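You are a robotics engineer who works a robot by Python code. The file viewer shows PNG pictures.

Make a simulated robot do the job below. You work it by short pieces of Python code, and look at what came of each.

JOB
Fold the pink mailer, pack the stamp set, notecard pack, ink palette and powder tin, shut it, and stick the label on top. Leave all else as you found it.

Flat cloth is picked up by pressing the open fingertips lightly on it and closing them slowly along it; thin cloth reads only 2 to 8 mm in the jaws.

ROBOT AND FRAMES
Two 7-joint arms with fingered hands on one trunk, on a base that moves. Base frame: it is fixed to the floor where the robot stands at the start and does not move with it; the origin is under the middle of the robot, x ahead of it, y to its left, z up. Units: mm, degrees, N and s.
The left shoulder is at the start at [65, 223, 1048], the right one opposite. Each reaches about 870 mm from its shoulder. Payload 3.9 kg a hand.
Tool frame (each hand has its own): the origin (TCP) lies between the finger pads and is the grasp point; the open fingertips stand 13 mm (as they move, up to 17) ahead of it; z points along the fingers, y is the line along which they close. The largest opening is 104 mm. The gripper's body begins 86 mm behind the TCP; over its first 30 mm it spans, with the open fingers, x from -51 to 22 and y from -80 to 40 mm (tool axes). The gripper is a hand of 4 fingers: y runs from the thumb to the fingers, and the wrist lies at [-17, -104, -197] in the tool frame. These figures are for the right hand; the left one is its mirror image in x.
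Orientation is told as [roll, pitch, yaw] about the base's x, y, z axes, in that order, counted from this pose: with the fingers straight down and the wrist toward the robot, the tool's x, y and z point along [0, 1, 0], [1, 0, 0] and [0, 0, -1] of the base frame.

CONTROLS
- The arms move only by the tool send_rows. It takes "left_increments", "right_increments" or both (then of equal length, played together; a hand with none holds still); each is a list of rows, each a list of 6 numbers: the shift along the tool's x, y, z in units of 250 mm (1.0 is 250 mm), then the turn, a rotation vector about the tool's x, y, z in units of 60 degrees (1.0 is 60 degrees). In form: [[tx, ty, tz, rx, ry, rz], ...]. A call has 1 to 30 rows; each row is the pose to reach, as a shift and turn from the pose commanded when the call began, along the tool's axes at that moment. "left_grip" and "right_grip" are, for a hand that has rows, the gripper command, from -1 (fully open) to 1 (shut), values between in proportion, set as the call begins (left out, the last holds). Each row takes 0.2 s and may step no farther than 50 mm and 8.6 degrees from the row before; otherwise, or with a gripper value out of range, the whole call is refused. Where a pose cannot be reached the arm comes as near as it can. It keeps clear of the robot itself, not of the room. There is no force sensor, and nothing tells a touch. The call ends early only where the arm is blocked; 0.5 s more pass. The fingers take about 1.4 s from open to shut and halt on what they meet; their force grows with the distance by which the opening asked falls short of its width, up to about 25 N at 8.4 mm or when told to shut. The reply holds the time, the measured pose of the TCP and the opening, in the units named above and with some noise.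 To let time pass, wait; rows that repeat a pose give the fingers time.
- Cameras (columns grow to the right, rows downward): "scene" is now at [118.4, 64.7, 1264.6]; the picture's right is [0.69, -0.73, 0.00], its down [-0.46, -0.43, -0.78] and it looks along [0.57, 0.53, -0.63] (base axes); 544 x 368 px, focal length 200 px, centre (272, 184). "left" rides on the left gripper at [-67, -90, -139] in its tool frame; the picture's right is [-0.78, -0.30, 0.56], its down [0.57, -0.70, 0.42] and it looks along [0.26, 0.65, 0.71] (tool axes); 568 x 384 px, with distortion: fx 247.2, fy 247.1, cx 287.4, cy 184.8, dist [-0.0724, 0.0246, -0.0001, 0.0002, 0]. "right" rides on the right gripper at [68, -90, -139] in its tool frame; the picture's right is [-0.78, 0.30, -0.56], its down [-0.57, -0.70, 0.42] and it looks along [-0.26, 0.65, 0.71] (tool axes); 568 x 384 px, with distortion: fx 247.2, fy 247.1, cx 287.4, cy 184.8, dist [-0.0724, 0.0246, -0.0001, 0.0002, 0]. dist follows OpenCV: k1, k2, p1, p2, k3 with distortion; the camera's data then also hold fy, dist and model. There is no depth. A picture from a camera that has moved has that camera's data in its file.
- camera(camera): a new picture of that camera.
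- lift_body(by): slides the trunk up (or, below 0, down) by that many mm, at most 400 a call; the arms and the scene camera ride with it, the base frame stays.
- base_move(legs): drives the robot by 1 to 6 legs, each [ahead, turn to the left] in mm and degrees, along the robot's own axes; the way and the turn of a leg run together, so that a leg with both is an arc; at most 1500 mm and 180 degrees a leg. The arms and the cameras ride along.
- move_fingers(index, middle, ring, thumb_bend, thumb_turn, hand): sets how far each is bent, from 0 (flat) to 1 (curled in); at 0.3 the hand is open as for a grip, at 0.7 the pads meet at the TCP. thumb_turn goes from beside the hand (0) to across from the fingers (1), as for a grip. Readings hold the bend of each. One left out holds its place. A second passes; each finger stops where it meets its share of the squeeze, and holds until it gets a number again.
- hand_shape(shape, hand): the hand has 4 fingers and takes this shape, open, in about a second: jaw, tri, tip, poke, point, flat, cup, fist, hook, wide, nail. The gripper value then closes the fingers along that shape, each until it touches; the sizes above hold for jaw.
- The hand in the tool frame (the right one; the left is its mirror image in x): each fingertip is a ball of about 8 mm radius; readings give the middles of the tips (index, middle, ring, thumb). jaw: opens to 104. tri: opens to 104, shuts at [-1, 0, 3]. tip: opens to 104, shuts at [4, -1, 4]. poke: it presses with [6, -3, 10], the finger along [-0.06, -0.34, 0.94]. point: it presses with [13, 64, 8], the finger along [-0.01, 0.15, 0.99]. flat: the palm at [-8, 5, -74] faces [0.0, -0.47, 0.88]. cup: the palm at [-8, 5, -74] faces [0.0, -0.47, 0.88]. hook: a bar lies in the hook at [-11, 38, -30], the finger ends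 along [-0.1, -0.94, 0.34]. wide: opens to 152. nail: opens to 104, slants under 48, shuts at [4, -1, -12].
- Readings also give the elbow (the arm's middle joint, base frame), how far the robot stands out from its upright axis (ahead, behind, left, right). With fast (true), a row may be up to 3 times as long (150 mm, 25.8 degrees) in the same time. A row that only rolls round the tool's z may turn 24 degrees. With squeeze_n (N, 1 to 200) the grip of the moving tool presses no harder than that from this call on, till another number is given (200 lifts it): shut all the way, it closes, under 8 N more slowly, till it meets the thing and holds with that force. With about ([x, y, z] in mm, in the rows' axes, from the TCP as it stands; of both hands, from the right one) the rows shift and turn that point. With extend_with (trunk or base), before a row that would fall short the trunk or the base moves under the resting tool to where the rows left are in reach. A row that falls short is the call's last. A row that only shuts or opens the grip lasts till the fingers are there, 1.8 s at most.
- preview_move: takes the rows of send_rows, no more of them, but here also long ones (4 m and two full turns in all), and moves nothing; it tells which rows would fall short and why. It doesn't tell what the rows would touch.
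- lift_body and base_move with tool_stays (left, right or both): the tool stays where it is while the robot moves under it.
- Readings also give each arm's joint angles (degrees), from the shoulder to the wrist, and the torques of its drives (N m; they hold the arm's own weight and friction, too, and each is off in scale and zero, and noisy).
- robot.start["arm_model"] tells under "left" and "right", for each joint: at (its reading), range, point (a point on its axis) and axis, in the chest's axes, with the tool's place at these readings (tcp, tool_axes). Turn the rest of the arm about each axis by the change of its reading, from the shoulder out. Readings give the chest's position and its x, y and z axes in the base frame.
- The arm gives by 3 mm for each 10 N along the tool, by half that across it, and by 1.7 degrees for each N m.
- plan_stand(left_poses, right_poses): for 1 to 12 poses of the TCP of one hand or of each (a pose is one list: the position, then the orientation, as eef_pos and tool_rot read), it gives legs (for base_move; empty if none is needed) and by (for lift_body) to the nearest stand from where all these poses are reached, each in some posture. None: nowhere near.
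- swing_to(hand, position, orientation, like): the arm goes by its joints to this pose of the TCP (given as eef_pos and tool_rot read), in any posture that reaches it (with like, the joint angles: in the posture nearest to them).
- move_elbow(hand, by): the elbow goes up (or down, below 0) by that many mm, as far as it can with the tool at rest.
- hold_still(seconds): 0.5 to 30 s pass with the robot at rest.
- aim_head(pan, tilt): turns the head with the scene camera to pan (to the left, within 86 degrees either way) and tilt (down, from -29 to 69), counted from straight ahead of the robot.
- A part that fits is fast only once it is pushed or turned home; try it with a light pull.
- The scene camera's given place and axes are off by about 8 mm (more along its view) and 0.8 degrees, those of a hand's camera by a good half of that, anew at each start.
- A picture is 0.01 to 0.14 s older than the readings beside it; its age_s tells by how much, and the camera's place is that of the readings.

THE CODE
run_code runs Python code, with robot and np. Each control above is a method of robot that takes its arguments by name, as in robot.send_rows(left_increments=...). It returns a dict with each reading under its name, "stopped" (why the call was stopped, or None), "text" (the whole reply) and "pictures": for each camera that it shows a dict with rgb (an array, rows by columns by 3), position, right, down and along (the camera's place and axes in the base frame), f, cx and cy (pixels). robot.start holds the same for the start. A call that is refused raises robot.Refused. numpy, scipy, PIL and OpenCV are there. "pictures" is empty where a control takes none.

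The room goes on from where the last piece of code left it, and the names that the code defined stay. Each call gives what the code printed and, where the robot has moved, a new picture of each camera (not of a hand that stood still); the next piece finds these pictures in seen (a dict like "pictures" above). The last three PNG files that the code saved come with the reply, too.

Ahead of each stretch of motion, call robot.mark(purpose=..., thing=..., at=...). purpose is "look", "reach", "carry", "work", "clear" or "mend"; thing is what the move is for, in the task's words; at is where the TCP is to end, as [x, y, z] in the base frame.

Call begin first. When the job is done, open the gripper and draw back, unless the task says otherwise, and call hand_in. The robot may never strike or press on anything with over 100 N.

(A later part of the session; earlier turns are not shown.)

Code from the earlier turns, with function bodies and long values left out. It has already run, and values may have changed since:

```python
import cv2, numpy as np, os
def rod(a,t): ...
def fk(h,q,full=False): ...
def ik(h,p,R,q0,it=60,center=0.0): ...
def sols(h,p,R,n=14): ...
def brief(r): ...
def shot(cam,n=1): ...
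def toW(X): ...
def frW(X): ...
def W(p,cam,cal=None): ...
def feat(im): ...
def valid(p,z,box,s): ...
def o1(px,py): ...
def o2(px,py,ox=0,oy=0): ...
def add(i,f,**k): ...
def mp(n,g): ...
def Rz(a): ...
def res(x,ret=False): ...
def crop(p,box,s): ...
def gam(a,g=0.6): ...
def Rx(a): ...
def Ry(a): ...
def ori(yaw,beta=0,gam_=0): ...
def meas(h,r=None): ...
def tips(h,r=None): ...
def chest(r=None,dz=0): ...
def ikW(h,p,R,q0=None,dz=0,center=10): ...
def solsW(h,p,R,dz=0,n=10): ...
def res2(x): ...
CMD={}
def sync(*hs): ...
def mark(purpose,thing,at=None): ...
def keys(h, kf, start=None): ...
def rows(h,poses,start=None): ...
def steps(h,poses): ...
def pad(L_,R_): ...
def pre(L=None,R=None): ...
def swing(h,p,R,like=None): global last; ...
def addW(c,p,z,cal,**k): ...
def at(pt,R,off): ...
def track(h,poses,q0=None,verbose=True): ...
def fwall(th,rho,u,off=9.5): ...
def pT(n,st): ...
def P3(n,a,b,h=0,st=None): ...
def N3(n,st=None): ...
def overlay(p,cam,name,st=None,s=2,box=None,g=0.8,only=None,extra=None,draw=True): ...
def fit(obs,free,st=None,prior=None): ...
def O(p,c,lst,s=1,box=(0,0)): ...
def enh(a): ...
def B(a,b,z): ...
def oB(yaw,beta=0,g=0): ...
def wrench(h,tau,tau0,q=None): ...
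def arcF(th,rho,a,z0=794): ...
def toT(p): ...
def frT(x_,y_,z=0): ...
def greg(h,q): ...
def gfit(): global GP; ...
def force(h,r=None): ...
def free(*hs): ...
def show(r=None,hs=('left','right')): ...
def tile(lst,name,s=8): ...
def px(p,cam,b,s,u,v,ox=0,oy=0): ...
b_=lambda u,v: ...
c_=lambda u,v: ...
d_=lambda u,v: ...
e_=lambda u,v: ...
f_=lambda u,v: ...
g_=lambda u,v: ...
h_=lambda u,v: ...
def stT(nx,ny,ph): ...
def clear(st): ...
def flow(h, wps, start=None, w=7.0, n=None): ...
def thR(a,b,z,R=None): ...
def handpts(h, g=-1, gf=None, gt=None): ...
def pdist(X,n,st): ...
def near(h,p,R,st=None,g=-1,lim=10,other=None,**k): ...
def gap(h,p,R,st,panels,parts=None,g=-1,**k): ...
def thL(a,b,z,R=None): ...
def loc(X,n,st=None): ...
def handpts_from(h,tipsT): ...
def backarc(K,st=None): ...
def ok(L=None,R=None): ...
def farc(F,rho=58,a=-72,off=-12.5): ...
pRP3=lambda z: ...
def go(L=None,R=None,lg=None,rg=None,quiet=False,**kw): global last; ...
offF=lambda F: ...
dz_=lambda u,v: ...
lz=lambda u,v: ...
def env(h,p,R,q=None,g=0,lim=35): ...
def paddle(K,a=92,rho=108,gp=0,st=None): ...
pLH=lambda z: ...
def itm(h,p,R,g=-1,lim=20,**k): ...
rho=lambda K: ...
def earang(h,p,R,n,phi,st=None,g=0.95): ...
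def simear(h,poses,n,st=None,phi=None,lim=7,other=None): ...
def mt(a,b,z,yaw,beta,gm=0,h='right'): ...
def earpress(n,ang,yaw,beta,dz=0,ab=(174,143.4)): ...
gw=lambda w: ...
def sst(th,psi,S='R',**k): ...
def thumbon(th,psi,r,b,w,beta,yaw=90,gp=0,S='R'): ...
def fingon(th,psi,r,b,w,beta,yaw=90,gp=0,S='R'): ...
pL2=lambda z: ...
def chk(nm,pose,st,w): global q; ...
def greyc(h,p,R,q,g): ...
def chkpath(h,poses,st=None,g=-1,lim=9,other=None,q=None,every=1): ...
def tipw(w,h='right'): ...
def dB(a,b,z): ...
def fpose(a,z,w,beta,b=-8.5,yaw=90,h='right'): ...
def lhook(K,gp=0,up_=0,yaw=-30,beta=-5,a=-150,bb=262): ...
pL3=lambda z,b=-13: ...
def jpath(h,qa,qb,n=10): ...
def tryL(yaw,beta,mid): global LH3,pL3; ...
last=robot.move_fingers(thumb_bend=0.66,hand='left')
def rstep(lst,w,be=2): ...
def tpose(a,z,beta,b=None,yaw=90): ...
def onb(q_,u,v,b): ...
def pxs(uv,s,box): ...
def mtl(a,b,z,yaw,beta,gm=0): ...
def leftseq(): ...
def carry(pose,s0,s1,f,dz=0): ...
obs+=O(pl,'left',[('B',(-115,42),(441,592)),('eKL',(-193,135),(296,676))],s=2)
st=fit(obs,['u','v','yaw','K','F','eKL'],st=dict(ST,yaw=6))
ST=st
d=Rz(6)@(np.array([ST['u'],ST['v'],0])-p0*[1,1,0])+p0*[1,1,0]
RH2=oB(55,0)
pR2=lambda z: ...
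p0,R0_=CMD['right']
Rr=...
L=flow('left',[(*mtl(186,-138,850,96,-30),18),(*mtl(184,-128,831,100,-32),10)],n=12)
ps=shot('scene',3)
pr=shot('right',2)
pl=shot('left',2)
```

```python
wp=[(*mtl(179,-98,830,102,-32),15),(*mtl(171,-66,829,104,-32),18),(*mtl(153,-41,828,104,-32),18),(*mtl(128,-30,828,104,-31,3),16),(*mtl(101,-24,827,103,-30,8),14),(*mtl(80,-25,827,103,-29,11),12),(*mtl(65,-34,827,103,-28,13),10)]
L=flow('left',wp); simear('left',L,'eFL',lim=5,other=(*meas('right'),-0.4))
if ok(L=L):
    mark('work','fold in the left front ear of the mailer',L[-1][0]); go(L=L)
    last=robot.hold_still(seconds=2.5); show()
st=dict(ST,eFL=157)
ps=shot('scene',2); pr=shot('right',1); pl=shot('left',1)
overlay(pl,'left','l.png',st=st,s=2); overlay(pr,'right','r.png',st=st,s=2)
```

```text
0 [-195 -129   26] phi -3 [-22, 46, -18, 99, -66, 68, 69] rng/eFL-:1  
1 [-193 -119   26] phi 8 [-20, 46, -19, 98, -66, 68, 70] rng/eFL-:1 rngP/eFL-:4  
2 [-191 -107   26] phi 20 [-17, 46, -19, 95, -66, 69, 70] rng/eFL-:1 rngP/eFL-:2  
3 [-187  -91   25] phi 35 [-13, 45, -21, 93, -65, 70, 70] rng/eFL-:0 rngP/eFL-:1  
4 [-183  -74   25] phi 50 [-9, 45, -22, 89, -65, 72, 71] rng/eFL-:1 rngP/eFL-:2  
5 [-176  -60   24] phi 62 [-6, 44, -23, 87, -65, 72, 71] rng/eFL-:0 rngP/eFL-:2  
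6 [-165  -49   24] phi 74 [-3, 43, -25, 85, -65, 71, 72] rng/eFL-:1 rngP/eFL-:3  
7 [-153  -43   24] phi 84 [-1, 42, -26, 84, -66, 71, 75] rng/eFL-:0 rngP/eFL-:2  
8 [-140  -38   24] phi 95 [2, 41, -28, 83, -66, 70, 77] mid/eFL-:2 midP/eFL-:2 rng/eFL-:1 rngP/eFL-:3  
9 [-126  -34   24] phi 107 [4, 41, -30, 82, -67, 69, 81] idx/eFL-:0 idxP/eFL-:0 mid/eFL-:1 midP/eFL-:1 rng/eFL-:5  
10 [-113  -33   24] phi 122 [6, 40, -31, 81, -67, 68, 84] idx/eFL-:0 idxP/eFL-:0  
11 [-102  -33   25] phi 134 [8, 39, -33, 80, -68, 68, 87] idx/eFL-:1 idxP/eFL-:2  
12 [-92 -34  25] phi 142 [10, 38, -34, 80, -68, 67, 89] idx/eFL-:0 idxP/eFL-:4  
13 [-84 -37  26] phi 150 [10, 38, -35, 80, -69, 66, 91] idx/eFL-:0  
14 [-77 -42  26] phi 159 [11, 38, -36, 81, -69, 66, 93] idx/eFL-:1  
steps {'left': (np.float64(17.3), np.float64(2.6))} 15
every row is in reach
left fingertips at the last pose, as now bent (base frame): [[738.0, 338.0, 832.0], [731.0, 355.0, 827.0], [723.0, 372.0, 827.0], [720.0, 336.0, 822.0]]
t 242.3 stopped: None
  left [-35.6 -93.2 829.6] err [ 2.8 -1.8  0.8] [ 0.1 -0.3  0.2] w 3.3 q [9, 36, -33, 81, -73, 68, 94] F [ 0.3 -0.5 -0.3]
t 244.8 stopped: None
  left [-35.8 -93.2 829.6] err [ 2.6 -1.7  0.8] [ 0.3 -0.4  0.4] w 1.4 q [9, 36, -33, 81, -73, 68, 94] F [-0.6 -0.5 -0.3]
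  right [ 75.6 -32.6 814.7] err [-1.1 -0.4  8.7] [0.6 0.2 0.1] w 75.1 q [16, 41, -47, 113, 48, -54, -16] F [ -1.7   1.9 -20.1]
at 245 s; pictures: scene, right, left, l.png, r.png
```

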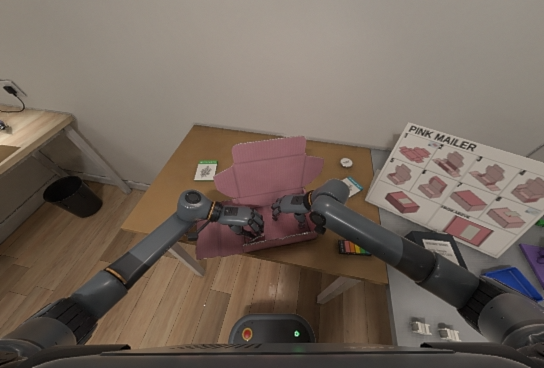

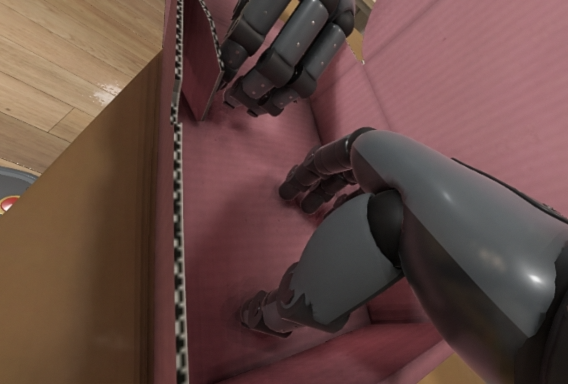

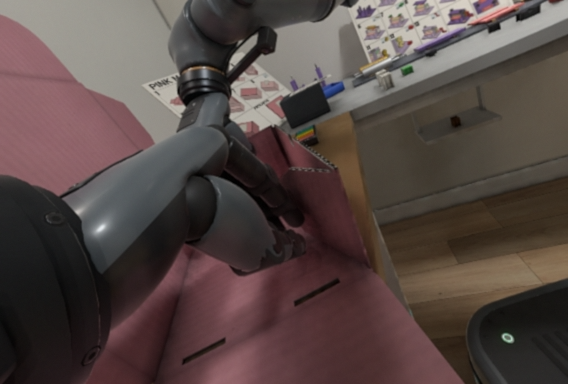

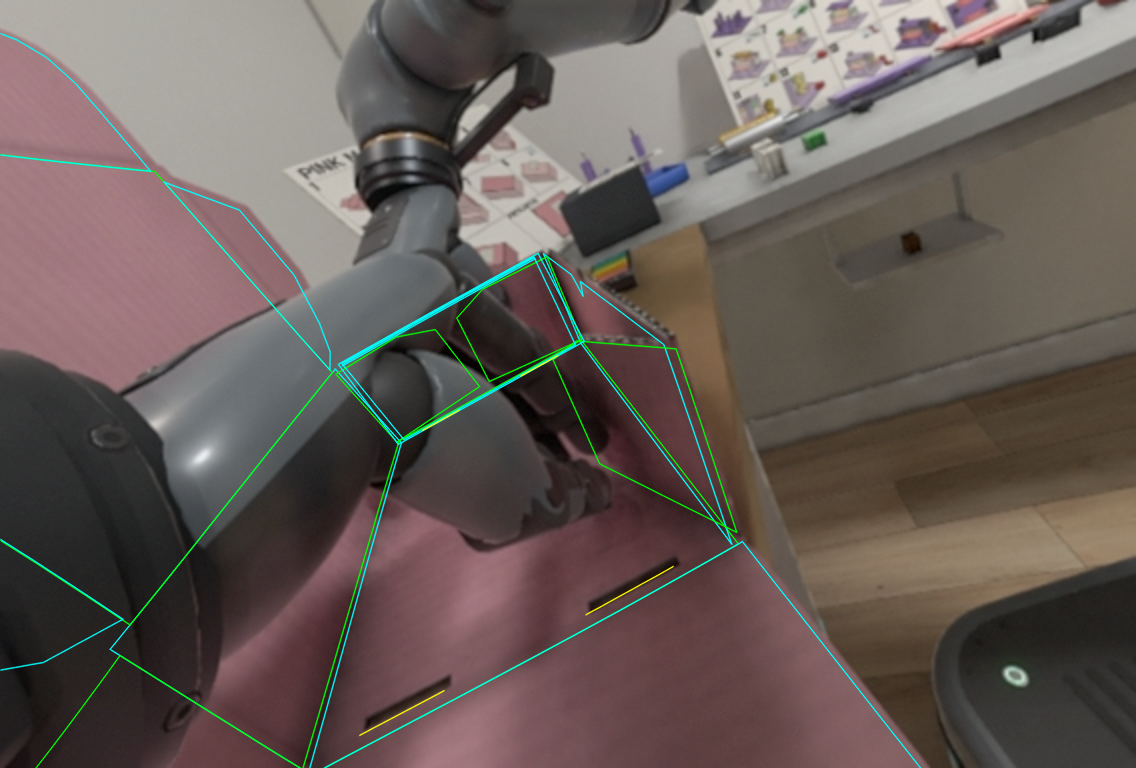

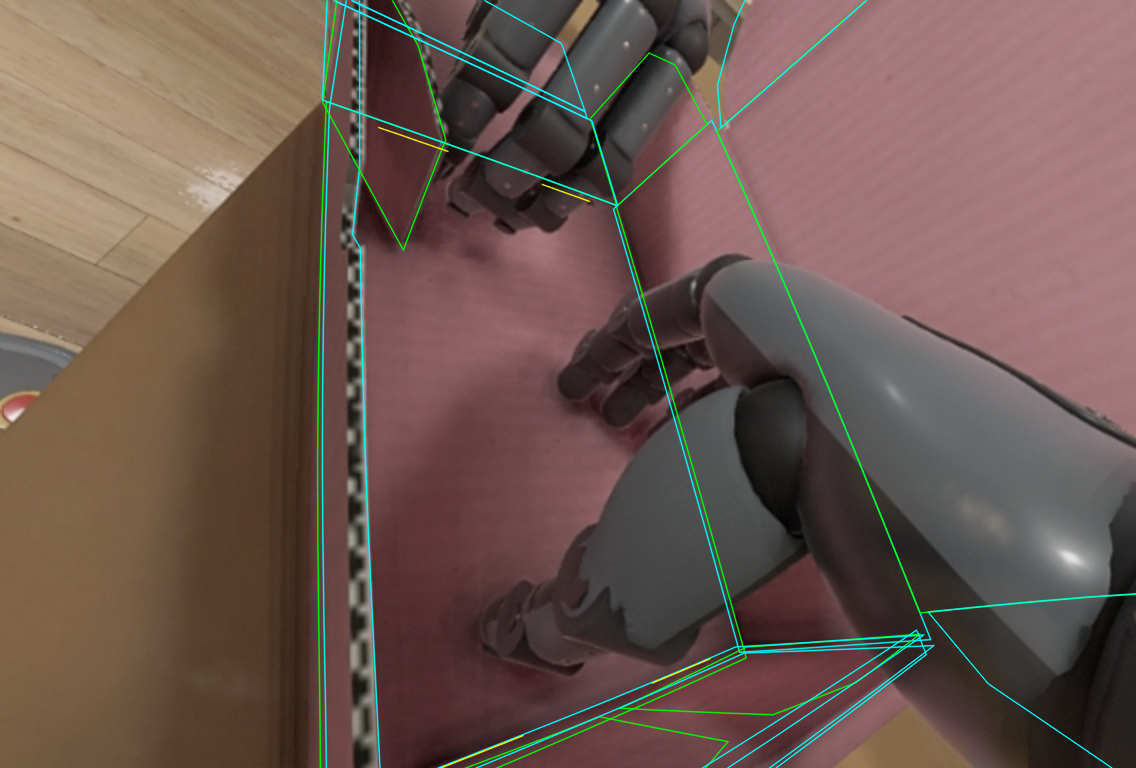

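```python
wpa=[(*mtl(90,-20,830,100,-30,8),15),(*mtl(140,-12,836,97,-32,2),22),(*mtl(205,35,840,94,-32),30),(*mtl(220,95,840,92,-32),28),(*mtl(207,124,838,92,-32),20),(*mtl(181,118,834,92,-32),18)]
La=flow('left',wpa)
wpb=[(*mtl(178,92,831,90,-32),15),(*mtl(171,64,830,88,-32),18),(*mtl(153,40,829,85,-32),18),(*mtl(128,29,829,82,-32),16),(*mtl(103,22,828,80,-30,-4),14),(*mtl(83,23,828,78,-30,-8),12),(*mtl(66,34,828,76,-29,-10),10)]
L=flow('left',wpa+wpb); n1=len(La)
ST.update(eFL=90)
chkpath('left',L[3:n1],g=0.95,lim=9)
CM=CMD['left']; CMD['left']=L[n1-1]; simear('left',L[n1:],'eKL',lim=6,other=(*meas('right'),-0.4)); CMD['left']=CM
ok(L=L)
```

```text
0 [-133  -25   30] [0, 40, -25, 85, -68, 66, 81] idx/eFL-:-5 idxP/eFL-:-3 mid/eFL-:-7 midP/eFL-:1 rng/eFL-:2   
1 [-151  -22   32] [-2, 41, -23, 85, -66, 67, 78]    
2 [-174  -12   34] [-3, 42, -21, 84, -64, 68, 76]    
3 [-199    6   35] [-2, 43, -20, 81, -62, 70, 74]    
4 [-216   25   36] [0, 44, -19, 77, -61, 72, 73]    
5 [-224   44   36] [3, 44, -19, 73, -60, 73, 72]    
6 [-230   65   36] [7, 43, -20, 68, -59, 74, 71]    
7 [-230   84   36] [10, 43, -21, 64, -58, 75, 71]    
8 [-224  103   35] [14, 41, -22, 59, -58, 76, 70]    
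9 [-217  113   34] [17, 40, -23, 56, -58, 76, 70]    
10 [-204  111   32] [17, 40, -24, 57, -59, 74, 70] idx/eKL-:8   
11 [-191  107   30] [16, 39, -24, 58, -59, 73, 71] idx/eKL-:4 idxP/eKL-:8   
0 [-189   97   28] phi 7 [13, 37, -21, 62, -62, 72, 73] idx/eKL-:1 idxP/eKL-:4  
1 [-188   81   27] phi 22 [9, 38, -20, 67, -63, 70, 74] idx/eKL-:1 idxP/eKL-:2  
2 [-185   67   26] phi 35 [6, 39, -20, 71, -63, 67, 75] idx/eKL-:1 idxP/eKL-:2  
3 [-180   53   26] phi 47 [3, 39, -20, 75, -63, 65, 76] idx/eKL-:0 idxP/eKL-:2  
4 [-172   39   25] phi 60 [0, 39, -19, 79, -64, 62, 77] idx/eKL-:1 idxP/eKL-:2  
5 [-162   28   25] phi 71 [-3, 39, -20, 82, -65, 58, 78] idx/eKL-:0 idxP/eKL-:1  
6 [-149   22   25] phi 82 [-4, 38, -20, 85, -66, 55, 80] idx/eKL-:0 idxP/eKL-:2 mid/eKL-:5 midP/eKL-:5  
7 [-136   17   25] phi 93 [-5, 37, -21, 87, -67, 52, 81] idx/eKL-:0 idxP/eKL-:2 mid/eKL-:2 midP/eKL-:2 rng/eKL-:6 rngP/eKL-:6  
8 [-123   13   24] phi 105 [-6, 37, -22, 90, -70, 48, 82] idx/eFL+:4 idxP/eFL+:5 idx/eKL-:4 idxP/eKL-:5 mid/eKL-:1 midP/eKL-:1 rng/eKL-:1 rngP/eKL-:1  
9 [-111   10   23] phi 119 [-6, 37, -24, 92, -73, 45, 83] th/eFL-:4 mid/eKL-:6 midP/eKL-:6 rng/eKL-:0 rngP/eKL-:0  
10 [-100    9   23] phi 129 [-7, 36, -25, 93, -75, 42, 83] th/eFL-:-2 thP/eFL-:-2 rng/eKL-:1 rngP/eKL-:1  
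11 [-90  10  22] phi 137 [-7, 35, -25, 94, -76, 39, 82] th/eFL+:-3 thP/eFL-:-7 rng/eKL-:0 rngP/eKL-:2  
12 [-83  13  22] phi 144 [-6, 35, -26, 94, -78, 37, 84] th/eFL+:2 thP/eFL-:-8 thM/eFL-:-0 rng/eKL-:0 rngP/eKL-:4  
13 [-77  16  22] phi 151 [-5, 34, -27, 94, -79, 35, 85] thP/eFL-:-10 thM/eFL-:-7 rng/eKL-:1 rngP/eKL-:5  
14 [-73  21  22] phi 157 [-4, 34, -28, 94, -80, 34, 86] thP/eFL-:-9 thM/eFL-:-10 rng/eKL-:0  
steps {'left': (np.float64(30.5), np.float64(3.2))} 30
every row is in reach
left fingertips at the last pose, as now bent (base frame): [[706.0, 397.0, 825.0], [692.0, 410.0, 829.0], [677.0, 420.0, 835.0], [687.0, 390.0, 818.0]]
at 245 s; pictures: scene
```

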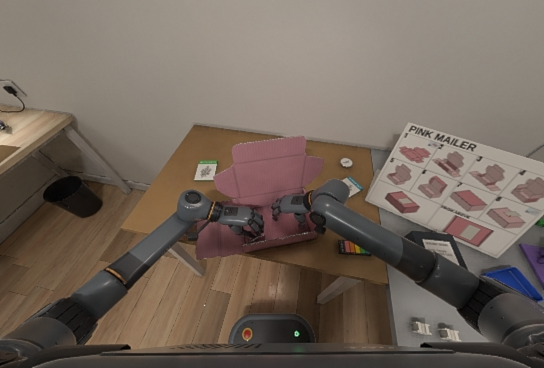

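```python
wpb=[(*mtl(178,92,831,91,-32),15),(*mtl(171,64,830,90,-32),18),(*mtl(153,42,829,90,-32),18),(*mtl(128,33,829,91,-32),16),(*mtl(103,29,828,92,-30),14),(*mtl(82,30,828,93,-30),12),(*mtl(66,34,828,93,-29),10)]
L=flow('left',wpa+wpb)
CM=CMD['left']; CMD['left']=L[n1-1]; simear('left',L[n1:],'eKL',lim=8,other=(*meas('right'),-0.4)); CMD['left']=CM
```

```text
0 [-189   97   28] phi 7 [13, 37, -21, 61, -62, 72, 72] idx/eKL-:1 idxP/eKL-:4  
1 [-188   81   27] phi 22 [10, 38, -21, 66, -63, 71, 73] idx/eKL-:1 idxP/eKL-:2  
2 [-185   67   26] phi 35 [7, 39, -20, 70, -63, 69, 74] idx/eKL-:1 idxP/eKL-:2  
3 [-181   53   26] phi 47 [4, 39, -20, 73, -63, 67, 75] idx/eKL-:1 idxP/eKL-:2  
4 [-173   40   25] phi 59 [2, 39, -21, 76, -64, 65, 76] idx/eKL-:1 idxP/eKL-:2  
5 [-163   31   25] phi 70 [1, 39, -21, 79, -64, 64, 76] idx/eKL-:1 idxP/eKL-:2 mid/eKL-:7 midP/eKL-:7 rngP/dL+:8  
6 [-151   26   25] phi 80 [1, 38, -22, 80, -65, 62, 77] idx/eKL-:0 idxP/eKL-:1 mid/eKL-:3 midP/eKL-:3 rngP/dL+:6  
7 [-138   22   25] phi 92 [2, 38, -23, 80, -66, 61, 78] idx/eKL-:2 idxP/eKL-:3 mid/eKL-:1 midP/eKL-:1 rng/eKL-:1 rngP/eKL-:1 palm/dL+:8  
8 [-125   20   24] phi 115 [3, 38, -25, 81, -67, 60, 79] rng/eKL-:0 rngP/eKL-:0  
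9 [-113   18   24] phi 133 [4, 37, -26, 81, -69, 59, 81] rng/eKL-:0 rngP/eKL-:0  
10 [-102   18   24] phi 144 [5, 37, -27, 81, -69, 58, 82] rng/eKL-:0 rngP/eKL-:0  
11 [-92  20  24] phi 152 [6, 36, -28, 80, -69, 58, 82] rng/eKL-:0 rngP/eKL-:0 palm/dL+:6  
12 [-84  21  24] phi 158 [7, 36, -29, 80, -70, 57, 83] rng/eKL-:1 rngP/eKL-:1 palm/dL+:4  
13 [-76  24  24] phi 163 [8, 35, -30, 80, -71, 56, 84] rng/eKL-:1 rngP/eKL-:2 palm/dL+:0
at 245 s; pictures: none, as the robot has not moved
```

```python
wpb=[(*mtl(178,92,831,91,-32),15),(*mtl(171,64,830,90,-32),18),(*mtl(153,42,829,89,-32),18),(*mtl(128,32,829,88,-32),16),(*mtl(103,26,828,87,-30),14),(*mtl(82,27,828,87,-30),12),(*mtl(69,31,828,87,-29),14)]
L=flow('left',wpa+wpb)
CM=CMD['left']; CMD['left']=L[-5]; simear('left',L[-4:],'eKL',phi=110,lim=8); CMD['left']=CM
if ok(L=L):
    mark('reach','left back ear of the mailer',L[n1-1][0]); go(L=L[:n1],quiet=True)
    pr=shot('right',1); overlay(pr,'right','r0.png',s=3,box=(130,0,430,180))
    mark('work','fold in the left back ear of the mailer',L[-1][0]); go(L=L[n1:])
    last=robot.hold_still(seconds=2.5); show()
st=dict(ST,eKL=156)
pr=shot('right',1)
overlay(pr,'right','r.png',st=st,s=3,box=(130,0,430,180))
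```

```text
0 [-112   14   24] phi 128 [0, 36, -24, 85, -71, 55, 84] rng/eKL-:1 rngP/eKL-:1  
1 [-102   14   24] phi 138 [0, 36, -25, 85, -72, 54, 84] th/eFL-:7 thP/eFL-:7 rng/eKL-:0 rngP/eKL-:0  
2 [-91  16  24] phi 148 [1, 35, -26, 85, -73, 53, 85] th/eFL-:7 thP/eFL-:5 rng/eKL-:1 rngP/eKL-:1  
3 [-78  20  24] phi 158 [4, 34, -28, 84, -74, 51, 87] thP/eFL-:6 thM/eFL-:7 rng/eKL-:0 rngP/eKL-:1  
steps {'left': (np.float64(30.5), np.float64(3.2))} 28
every row is in reach
left fingertips at the last pose, as now bent (base frame): [[702.0, 391.0, 828.0], [691.0, 406.0, 829.0], [678.0, 420.0, 832.0], [684.0, 386.0, 820.0]]
t 251.4 stopped: None
  left [-48.4 -31.2 828.9] err [ 2.5 -0.4  1.8] [-0.1 -0.3  0.1] w 2.8 q [3, 34, -27, 85, -74, 52, 88] F [-0.9  0.1  0.3]
t 253.9 stopped: None
  left [-48.8 -31.3 829. ] err [ 2.1 -0.4  1.9] [ 0.  -0.4  0.2] w 2.8 q [3, 34, -27, 85, -74, 52, 88] F [-0.5  0.3 -0.1]
  right [ 75.4 -32.4 814.3] err [-1.3 -0.2  8.3] [0.7 0.3 0.1] w 70.8 q [16, 41, -47, 112, 48, -54, -16] F [ -0.5   0.3 -17.9]
at 254 s; pictures: scene, right, left, r0.png, r.png
```

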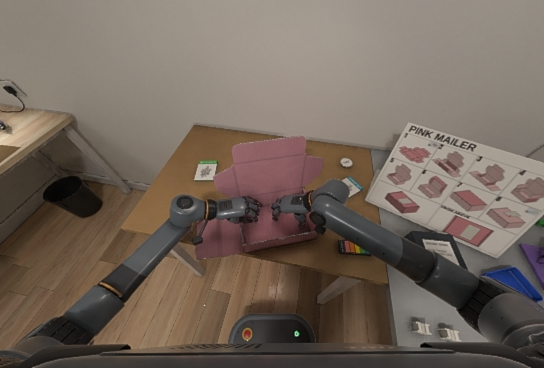

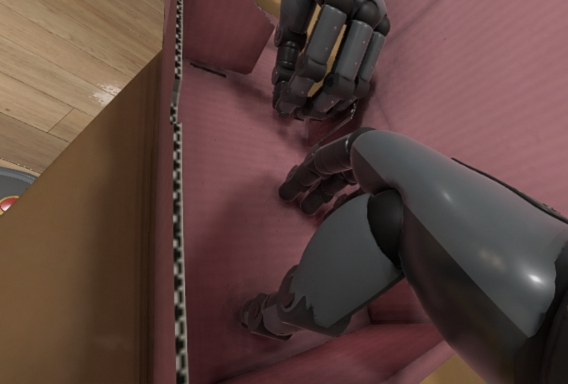

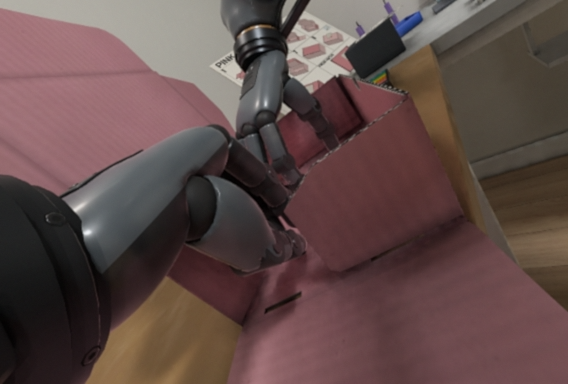

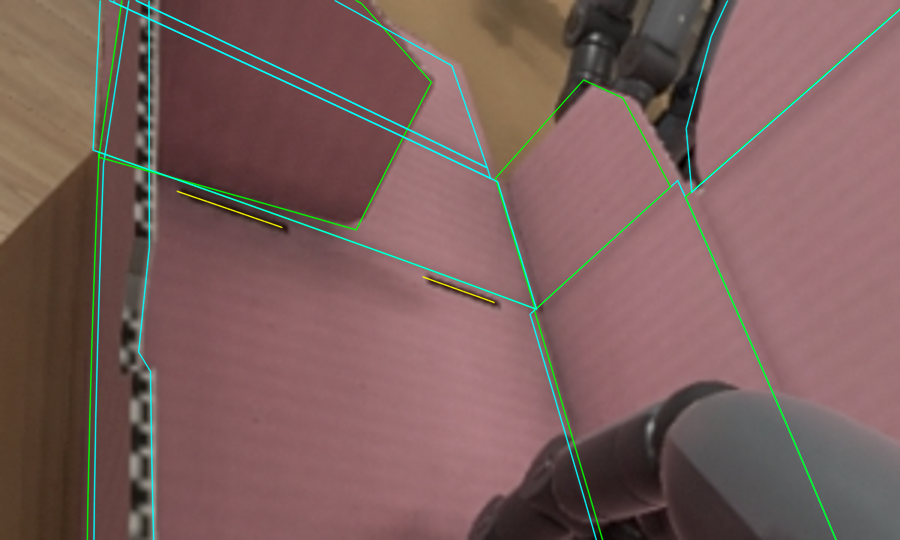

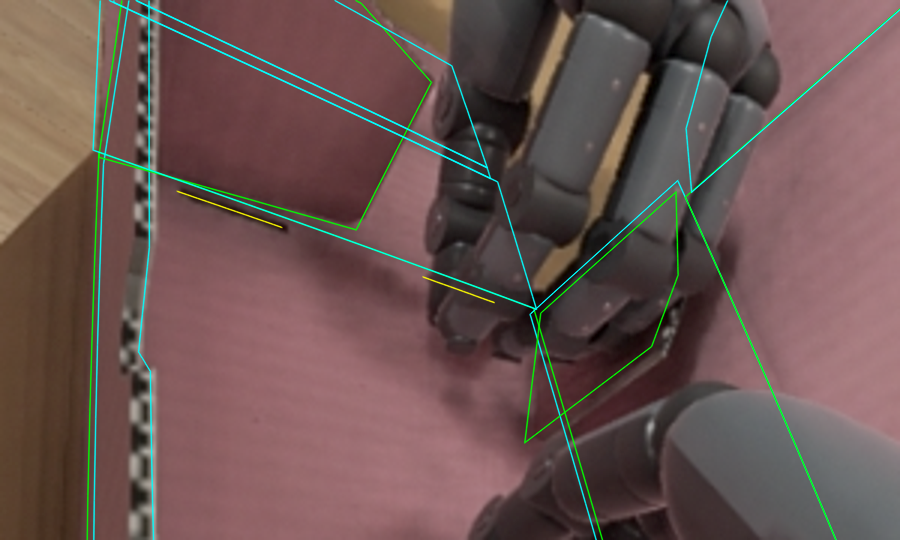

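```python
ST.update(eFL=88,eKL=89)
tl=tipw(64)[0]; hookL=thumbon(0,0,92,-58,64,-40,70,14,'L')
wpa=[(*mtl(103,27,830,87,-30),16),(*mtl(160,30,840,86,-33),26)]
La=flow('left',wpa); n1=len(La)
L=flow('left',wpa+[(at(B(-240,-5,836),oB(-80,-38),tl),oB(-80,-38),30),(at(B(-296,-52,818),oB(-73,-40),tl),oB(-73,-40),26),(*hookL,16)])
chkpath('left',L[n1-1:],g=list(np.minimum(1,np.maximum(gw(64),1.2-0.28*np.arange(len(L))))),lim=10)
if ok(L=L):
    mark('reach','left side flap of the mailer',L[-1][0])
    go(L=L[:n1],quiet=True); go(L=L[n1:],lg=gw(64))
    ps=shot('scene',3); pr=shot('right',2); pl=shot('left',2)
    overlay(pl,'left','l.png',s=2); overlay(pr,'right','r.png',s=3,box=(130,0,430,180)); overlay(ps,'scene','s.png',s=4,box=(150,90,440,310))
```

```text
0 [-169   18   36] [-5, 40, -18, 85, -64, 60, 78]    
1 [-190   12   49] [-10, 40, -15, 88, -61, 60, 77]    
2 [-210    0   60] [-15, 41, -11, 92, -58, 60, 75]    
3 [-234  -16   58] [-21, 41, -8, 93, -56, 61, 72]    
4 [-258  -34   51] [-26, 40, -5, 94, -54, 62, 69]    
5 [-268  -44   43] [-29, 38, -4, 94, -53, 62, 66]    
6 [-268  -46   33] [-29, 37, -4, 93, -53, 61, 65]    
7 [-268  -47   20] [-29, 36, -5, 91, -53, 61, 63]    
8 [-266  -48    3] [-28, 34, -6, 88, -53, 60, 61]    
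steps {'left': (np.float64(30.1), np.float64(3.9))} 14
every row is in reach
left fingertips at the last pose, as now bent (base frame): [[588.0, 230.0, 809.0], [572.0, 241.0, 810.0], [556.0, 250.0, 813.0], [573.0, 222.0, 798.0]]
t 257.6 stopped: None
  left [-221.5 -132.1  805.8] err [ 1.2 -0.3 -0.6] [ 0.  -0.5  0.1] w 64.7 q [-28, 33, -4, 88, -55, 62, 62] F [-0.6 -0.4 -0.5]
at 258 s; pictures: scene, left, l.png, r.png, s.png
```

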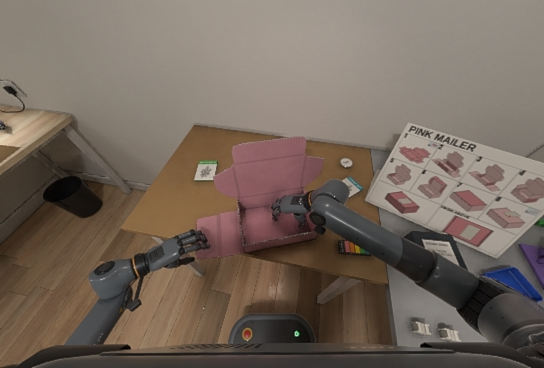

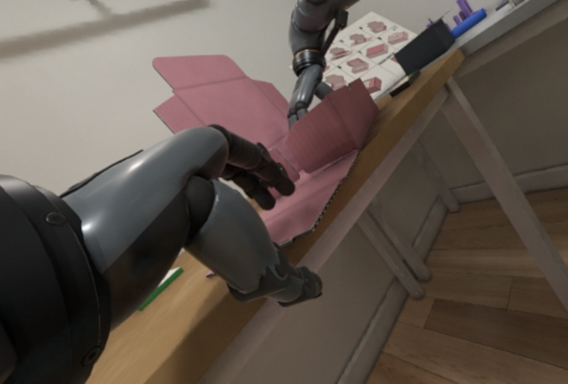

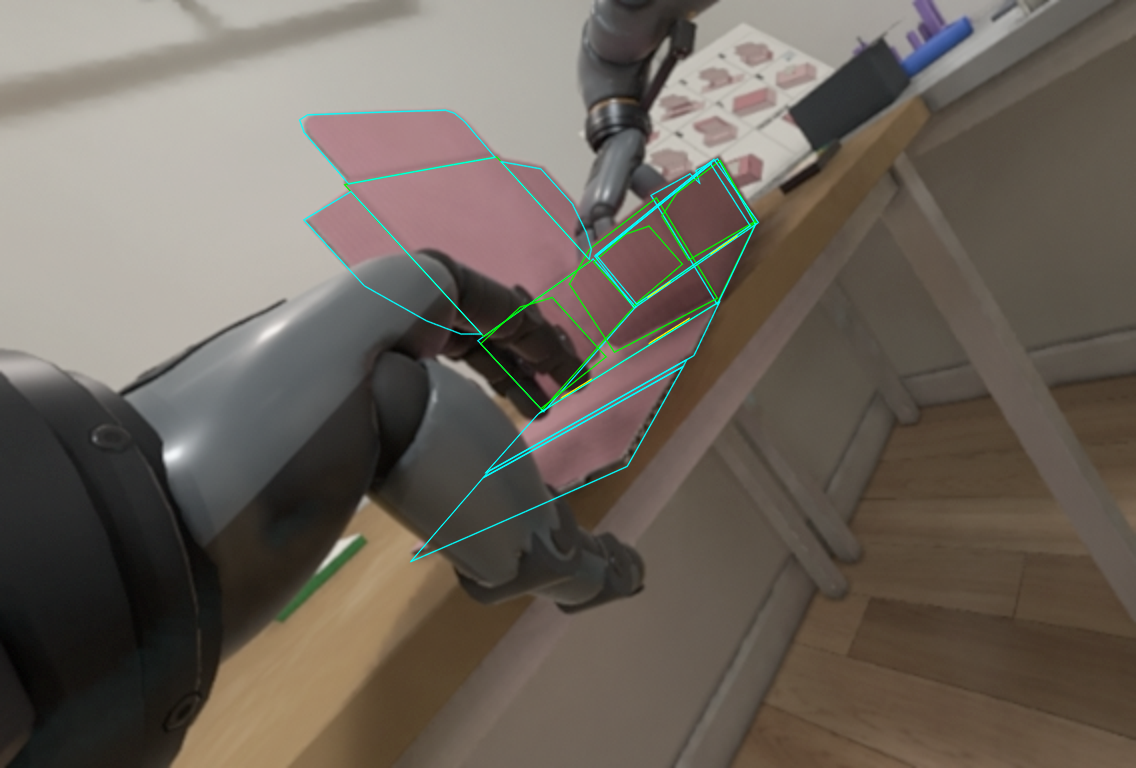

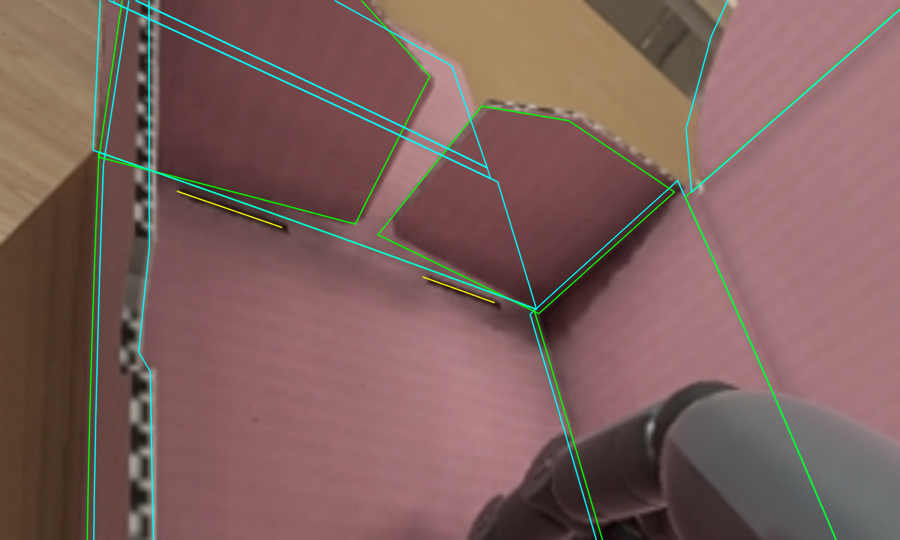

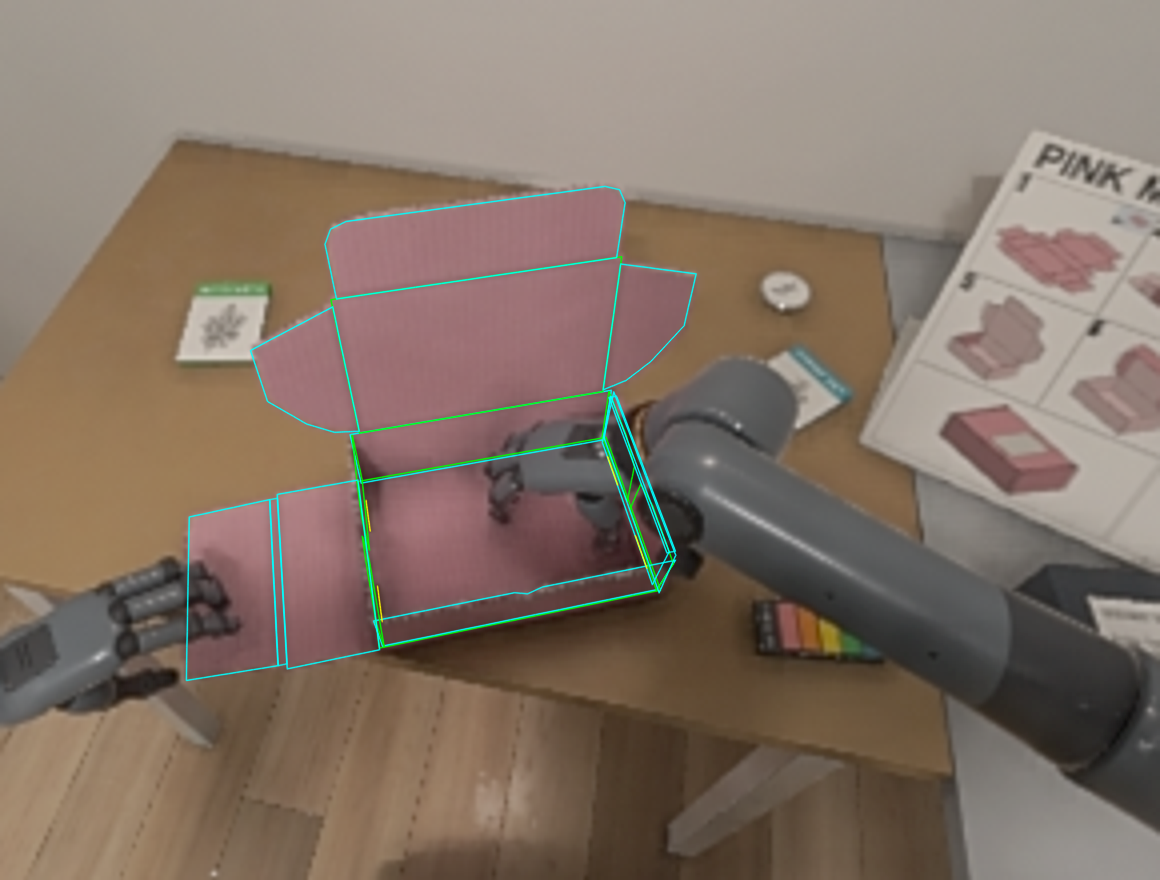

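```python
TL=lambda th,psi,r,b,be,yw,gp=0,w=64:thumbon(th,psi,r,b,w,be,yw,gp,'L')
kf=[(2,*TL(0,0,72,-58,-40,70,13)),(4,*TL(4,0,58,-58,-40,70,7))]
for i,(th,r,b,be,yw) in enumerate([(10,57,-57,-41,71),(17,56,-55,-42,73),(25,55,-50,-43,75),(33,53,-43,-44,77),(41,51,-35,-45,80),(49,49,-27,-46,83),(57,47,-20,-46,85),(65,46,-14,-46,87),(73,45,-11,-46,89),(80,44,-10,-46,90),(86,44,-10,-46,90)]):
    kf.append((5+i,*TL(th,th/12,r,b,be,yw,max(0,3-i*0.7))))
L=keys('left',kf); ths=[0,0,1,4,10,17,25,33,41,49,57,65,73,80,86]
ps2=[(90,12,-46,-1),(91,24,-45,-3),(91,36,-44,-4),(91,48,-42,-4),(90.5,59,-40,-4),(90,69,-38,-4)]
L2=[TL(th,psi,44,-10,be,90,gp) for th,psi,be,gp in ps2]
chkpath('left',L+L2,st=[sst(t,t/12,'L') for t in ths]+[sst(a[0],a[1],'L') for a in ps2],g=gw(64),lim=6,other=(*meas('right'),-0.4),every=2)
if ok(L=L+L2):
    mark('work','raise the left side wall and fold its inner wall over',L2[-1][0]); go(L=L+L2); show(hs=('right',))
    st=sst(91,67,'L')
    print(loc(tips('left')[3],'iL',st))
    ps=shot('scene',3); pr=shot('right',2); pl=shot('left',2)
    overlay(pl,'left','l.png',st=st,s=2); overlay(pr,'right','r.png',st=st,s=4,box=(130,0,430,180),g=.6); overlay(ps,'scene','s.png',st=st,s=4,box=(150,90,440,310))
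```

```text
0 [-255  -48    4] [-28, 32, -5, 89, -56, 60, 62]    
2 [-238  -48   10] [-28, 32, -7, 91, -57, 58, 63] th/iL-:-2 thP/iL-:-3   
4 [-231  -48   40] [-29, 34, -6, 96, -56, 57, 67] th/iL-:-8 thP/iL-:-8   
6 [-221  -43   78] [-28, 37, -6, 100, -55, 59, 71] th/iL-:-5 thP/iL-:-5   
8 [-198  -30  111] [-22, 39, -7, 101, -54, 61, 75] th/iL-:0 thP/iL-:-1   
10 [-169  -18  135] [-15, 41, -11, 101, -55, 62, 79] th/iL-:0   
12 [-135  -10  150] [-9, 41, -15, 100, -56, 61, 83] th/iL-:1   
14 [-106  -10  155] [-5, 40, -18, 101, -57, 59, 85] th/iL-:1   
16 [-78 -10 153] [-3, 39, -22, 101, -60, 55, 87] th/iL-:-2   
18 [-58 -10 141] [0, 39, -25, 100, -64, 52, 90] th/iL-:-3   
20 [-47 -10 126] [3, 40, -28, 99, -67, 49, 93] th/iL-:-3   
steps {'left': (np.float64(21.3), np.float64(3.2))} 21
every row is in reach
left fingertips at the last pose, as now bent (base frame): [[765.0, 396.0, 952.0], [753.0, 413.0, 951.0], [739.0, 430.0, 954.0], [707.0, 367.0, 902.0]]
t 262.3 stopped: None
  left [-14.  -54.9 930.7] err [ 0.7 -0.8  1.2] [-0.3  0.2  0.1] w 63.1 q [2, 37, -25, 100, -71, 52, 95] F [ 1.   0.1 -1.8]
t 262.3 stopped: None
  right [ 75.4 -32.4 814.3] err [-1.3 -0.2  8.3] [ 0.8  0.2 -0. ] w 71.2 q [16, 41, -47, 112, 48, -54, -16] F [ -1.2   0.8 -18.5]
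[-246.2  -11.1   -8.2]
at 262 s; pictures: scene, left, l.png, r.png, s.png
```

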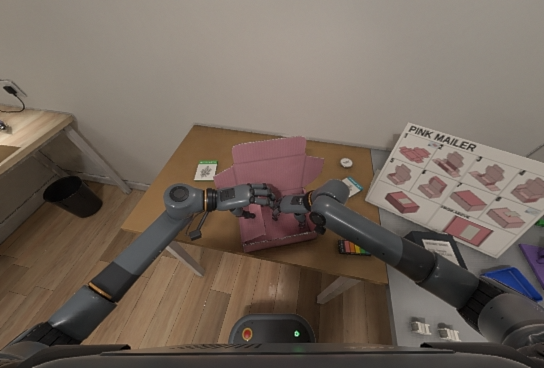

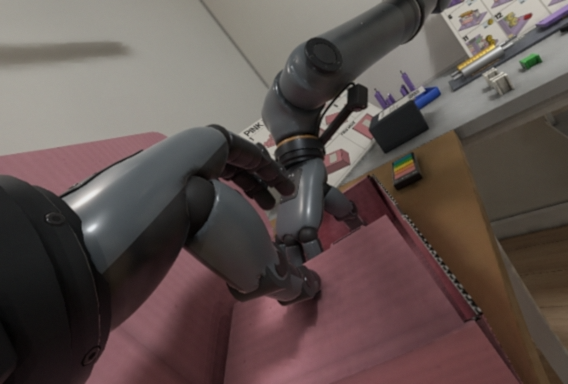

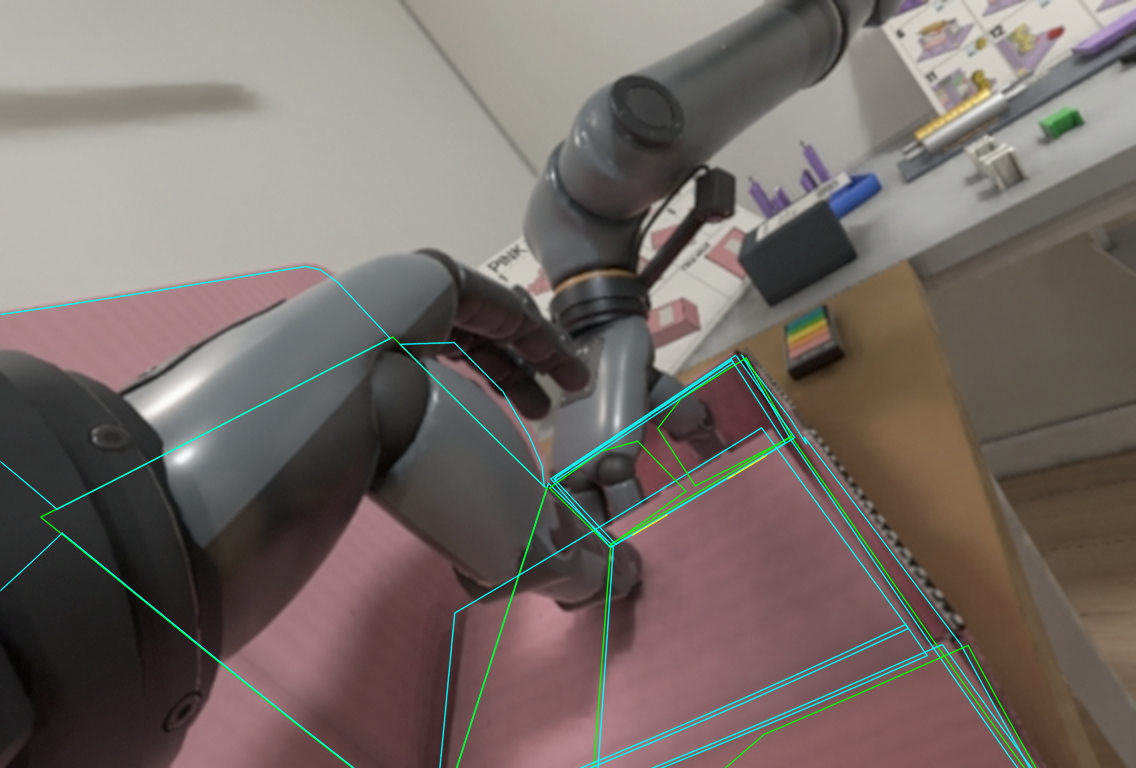

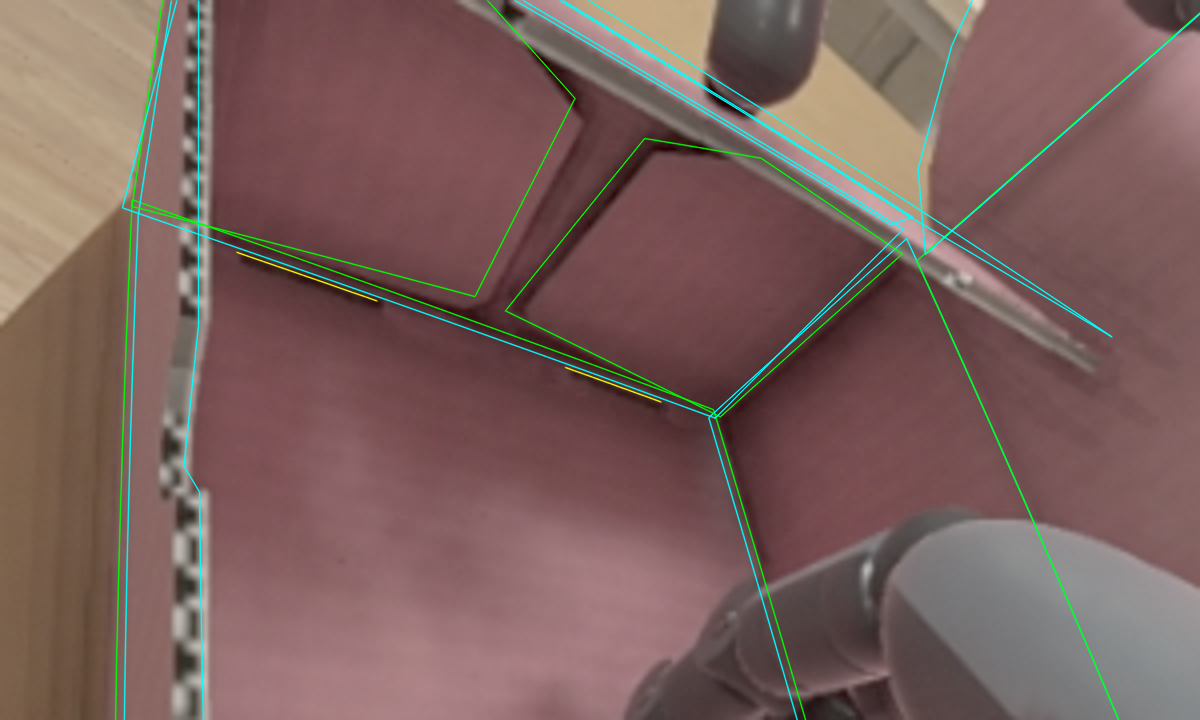

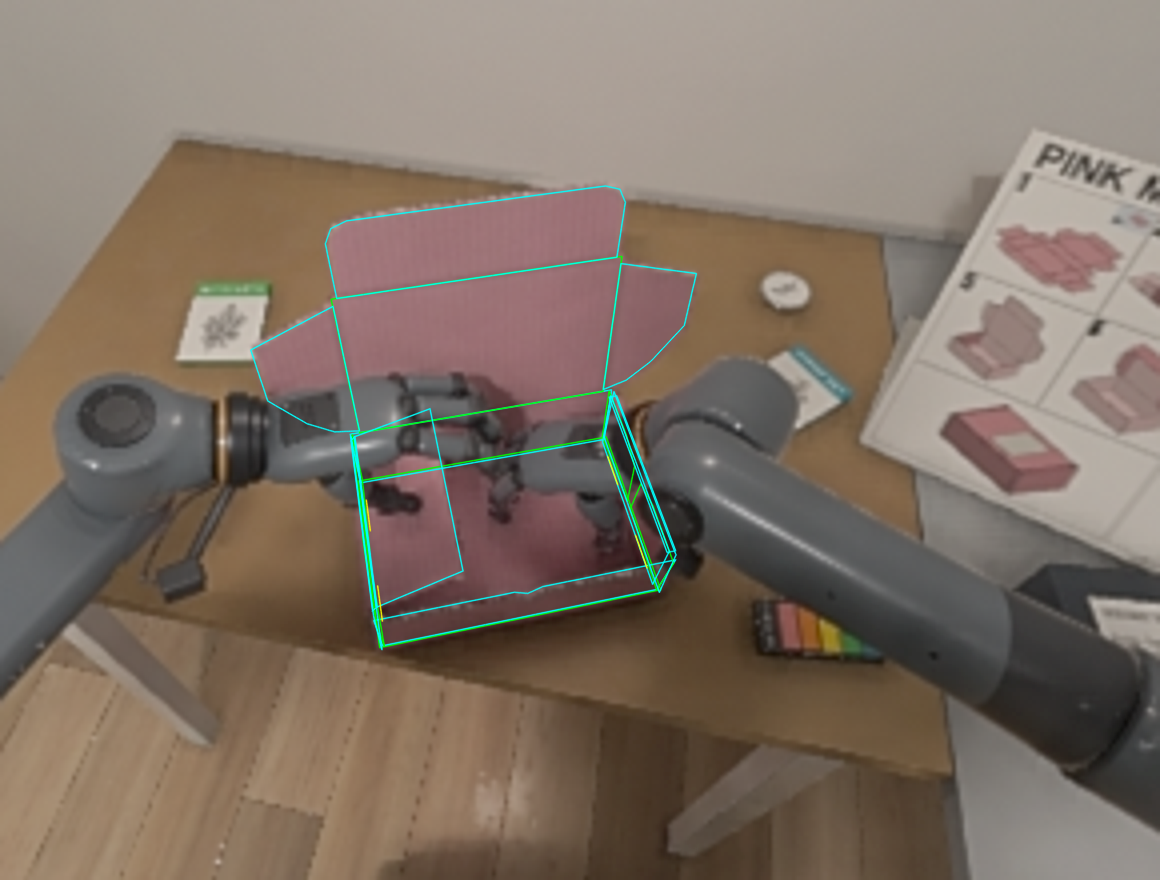

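```python
p0,R0_=CMD['left']; tc=p0+R0_@tipw(64)[0]; print(loc(tc,'B'),loc(tips('left')[3],'B'))
La=[(at(tc+dB(d,0,dz),oB(-90,be),tipw(64)[0]),oB(-90,be)) for d,dz,be in [(-3,-0.5,-37),(-7,-1.5,-36)]]
Lb=[]
for f,be in [(.27,-35),(.54,-33),(.8,-30),(1,-26),(1,-20),(1,-14)]:
    R=oB(-90,be); Lb.append((at(tc+dB(-7,0,-1.5 if be<-19 else 0.5),R,tipw(64-f*61.5)[0]),R))
if ok(L=La+Lb):
    go(L=La,quiet=True); go(L=Lb,lg=gw(2))
    st=sst(86,80,'L')
    print(last['left_fingertips']); print(loc(tips('left'),'iL',st),loc(tips('left'),'B',st))
    pl=shot('left',2); pr=shot('right',2)
    overlay(pl,'left','l.png',st=st,s=2); overlay(pr,'right','r.png',st=st,s=4,box=(130,0,430,180),g=.6)
```

```text
[-76.9 -10.   99.2] [-75.4 -11.1 101.4]
steps {'left': (np.float64(8.3), np.float64(6.0))} 8
every row is in reach
left fingertips at the last pose, as now bent (base frame): [[747.0, 383.0, 914.0], [734.0, 400.0, 914.0], [722.0, 418.0, 917.0], [679.0, 347.0, 896.0]]
t 265.6 stopped: None
  left [-42.3 -59.6 909.6] err [ 0.2 -0.3  1.7] [-0.1 -0.4  0.4] w 7.7 q [13, 50, -33, 105, -90, 52, 123] F [-0.5 -0.5 -1.1]
[[-8.8, 22.4, 4.1], [10.9, 4.1, 3.5], [29.7, 3.4, 0.9], [0.9, -10.4, 3.2]]
[[-275.   -19.   -14.2]
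 [-256.6    0.6  -14.7]
 [-255.7   19.4  -17.2]
 [-242.1   -9.5  -14.9]] [[-52.3 -19.  108.2]
 [-70.3   0.6 104.2]
 [-71.8  19.4 106.5]
 [-84.4  -9.5 100.9]]
at 266 s; pictures: scene, left, l.png, r.png
```

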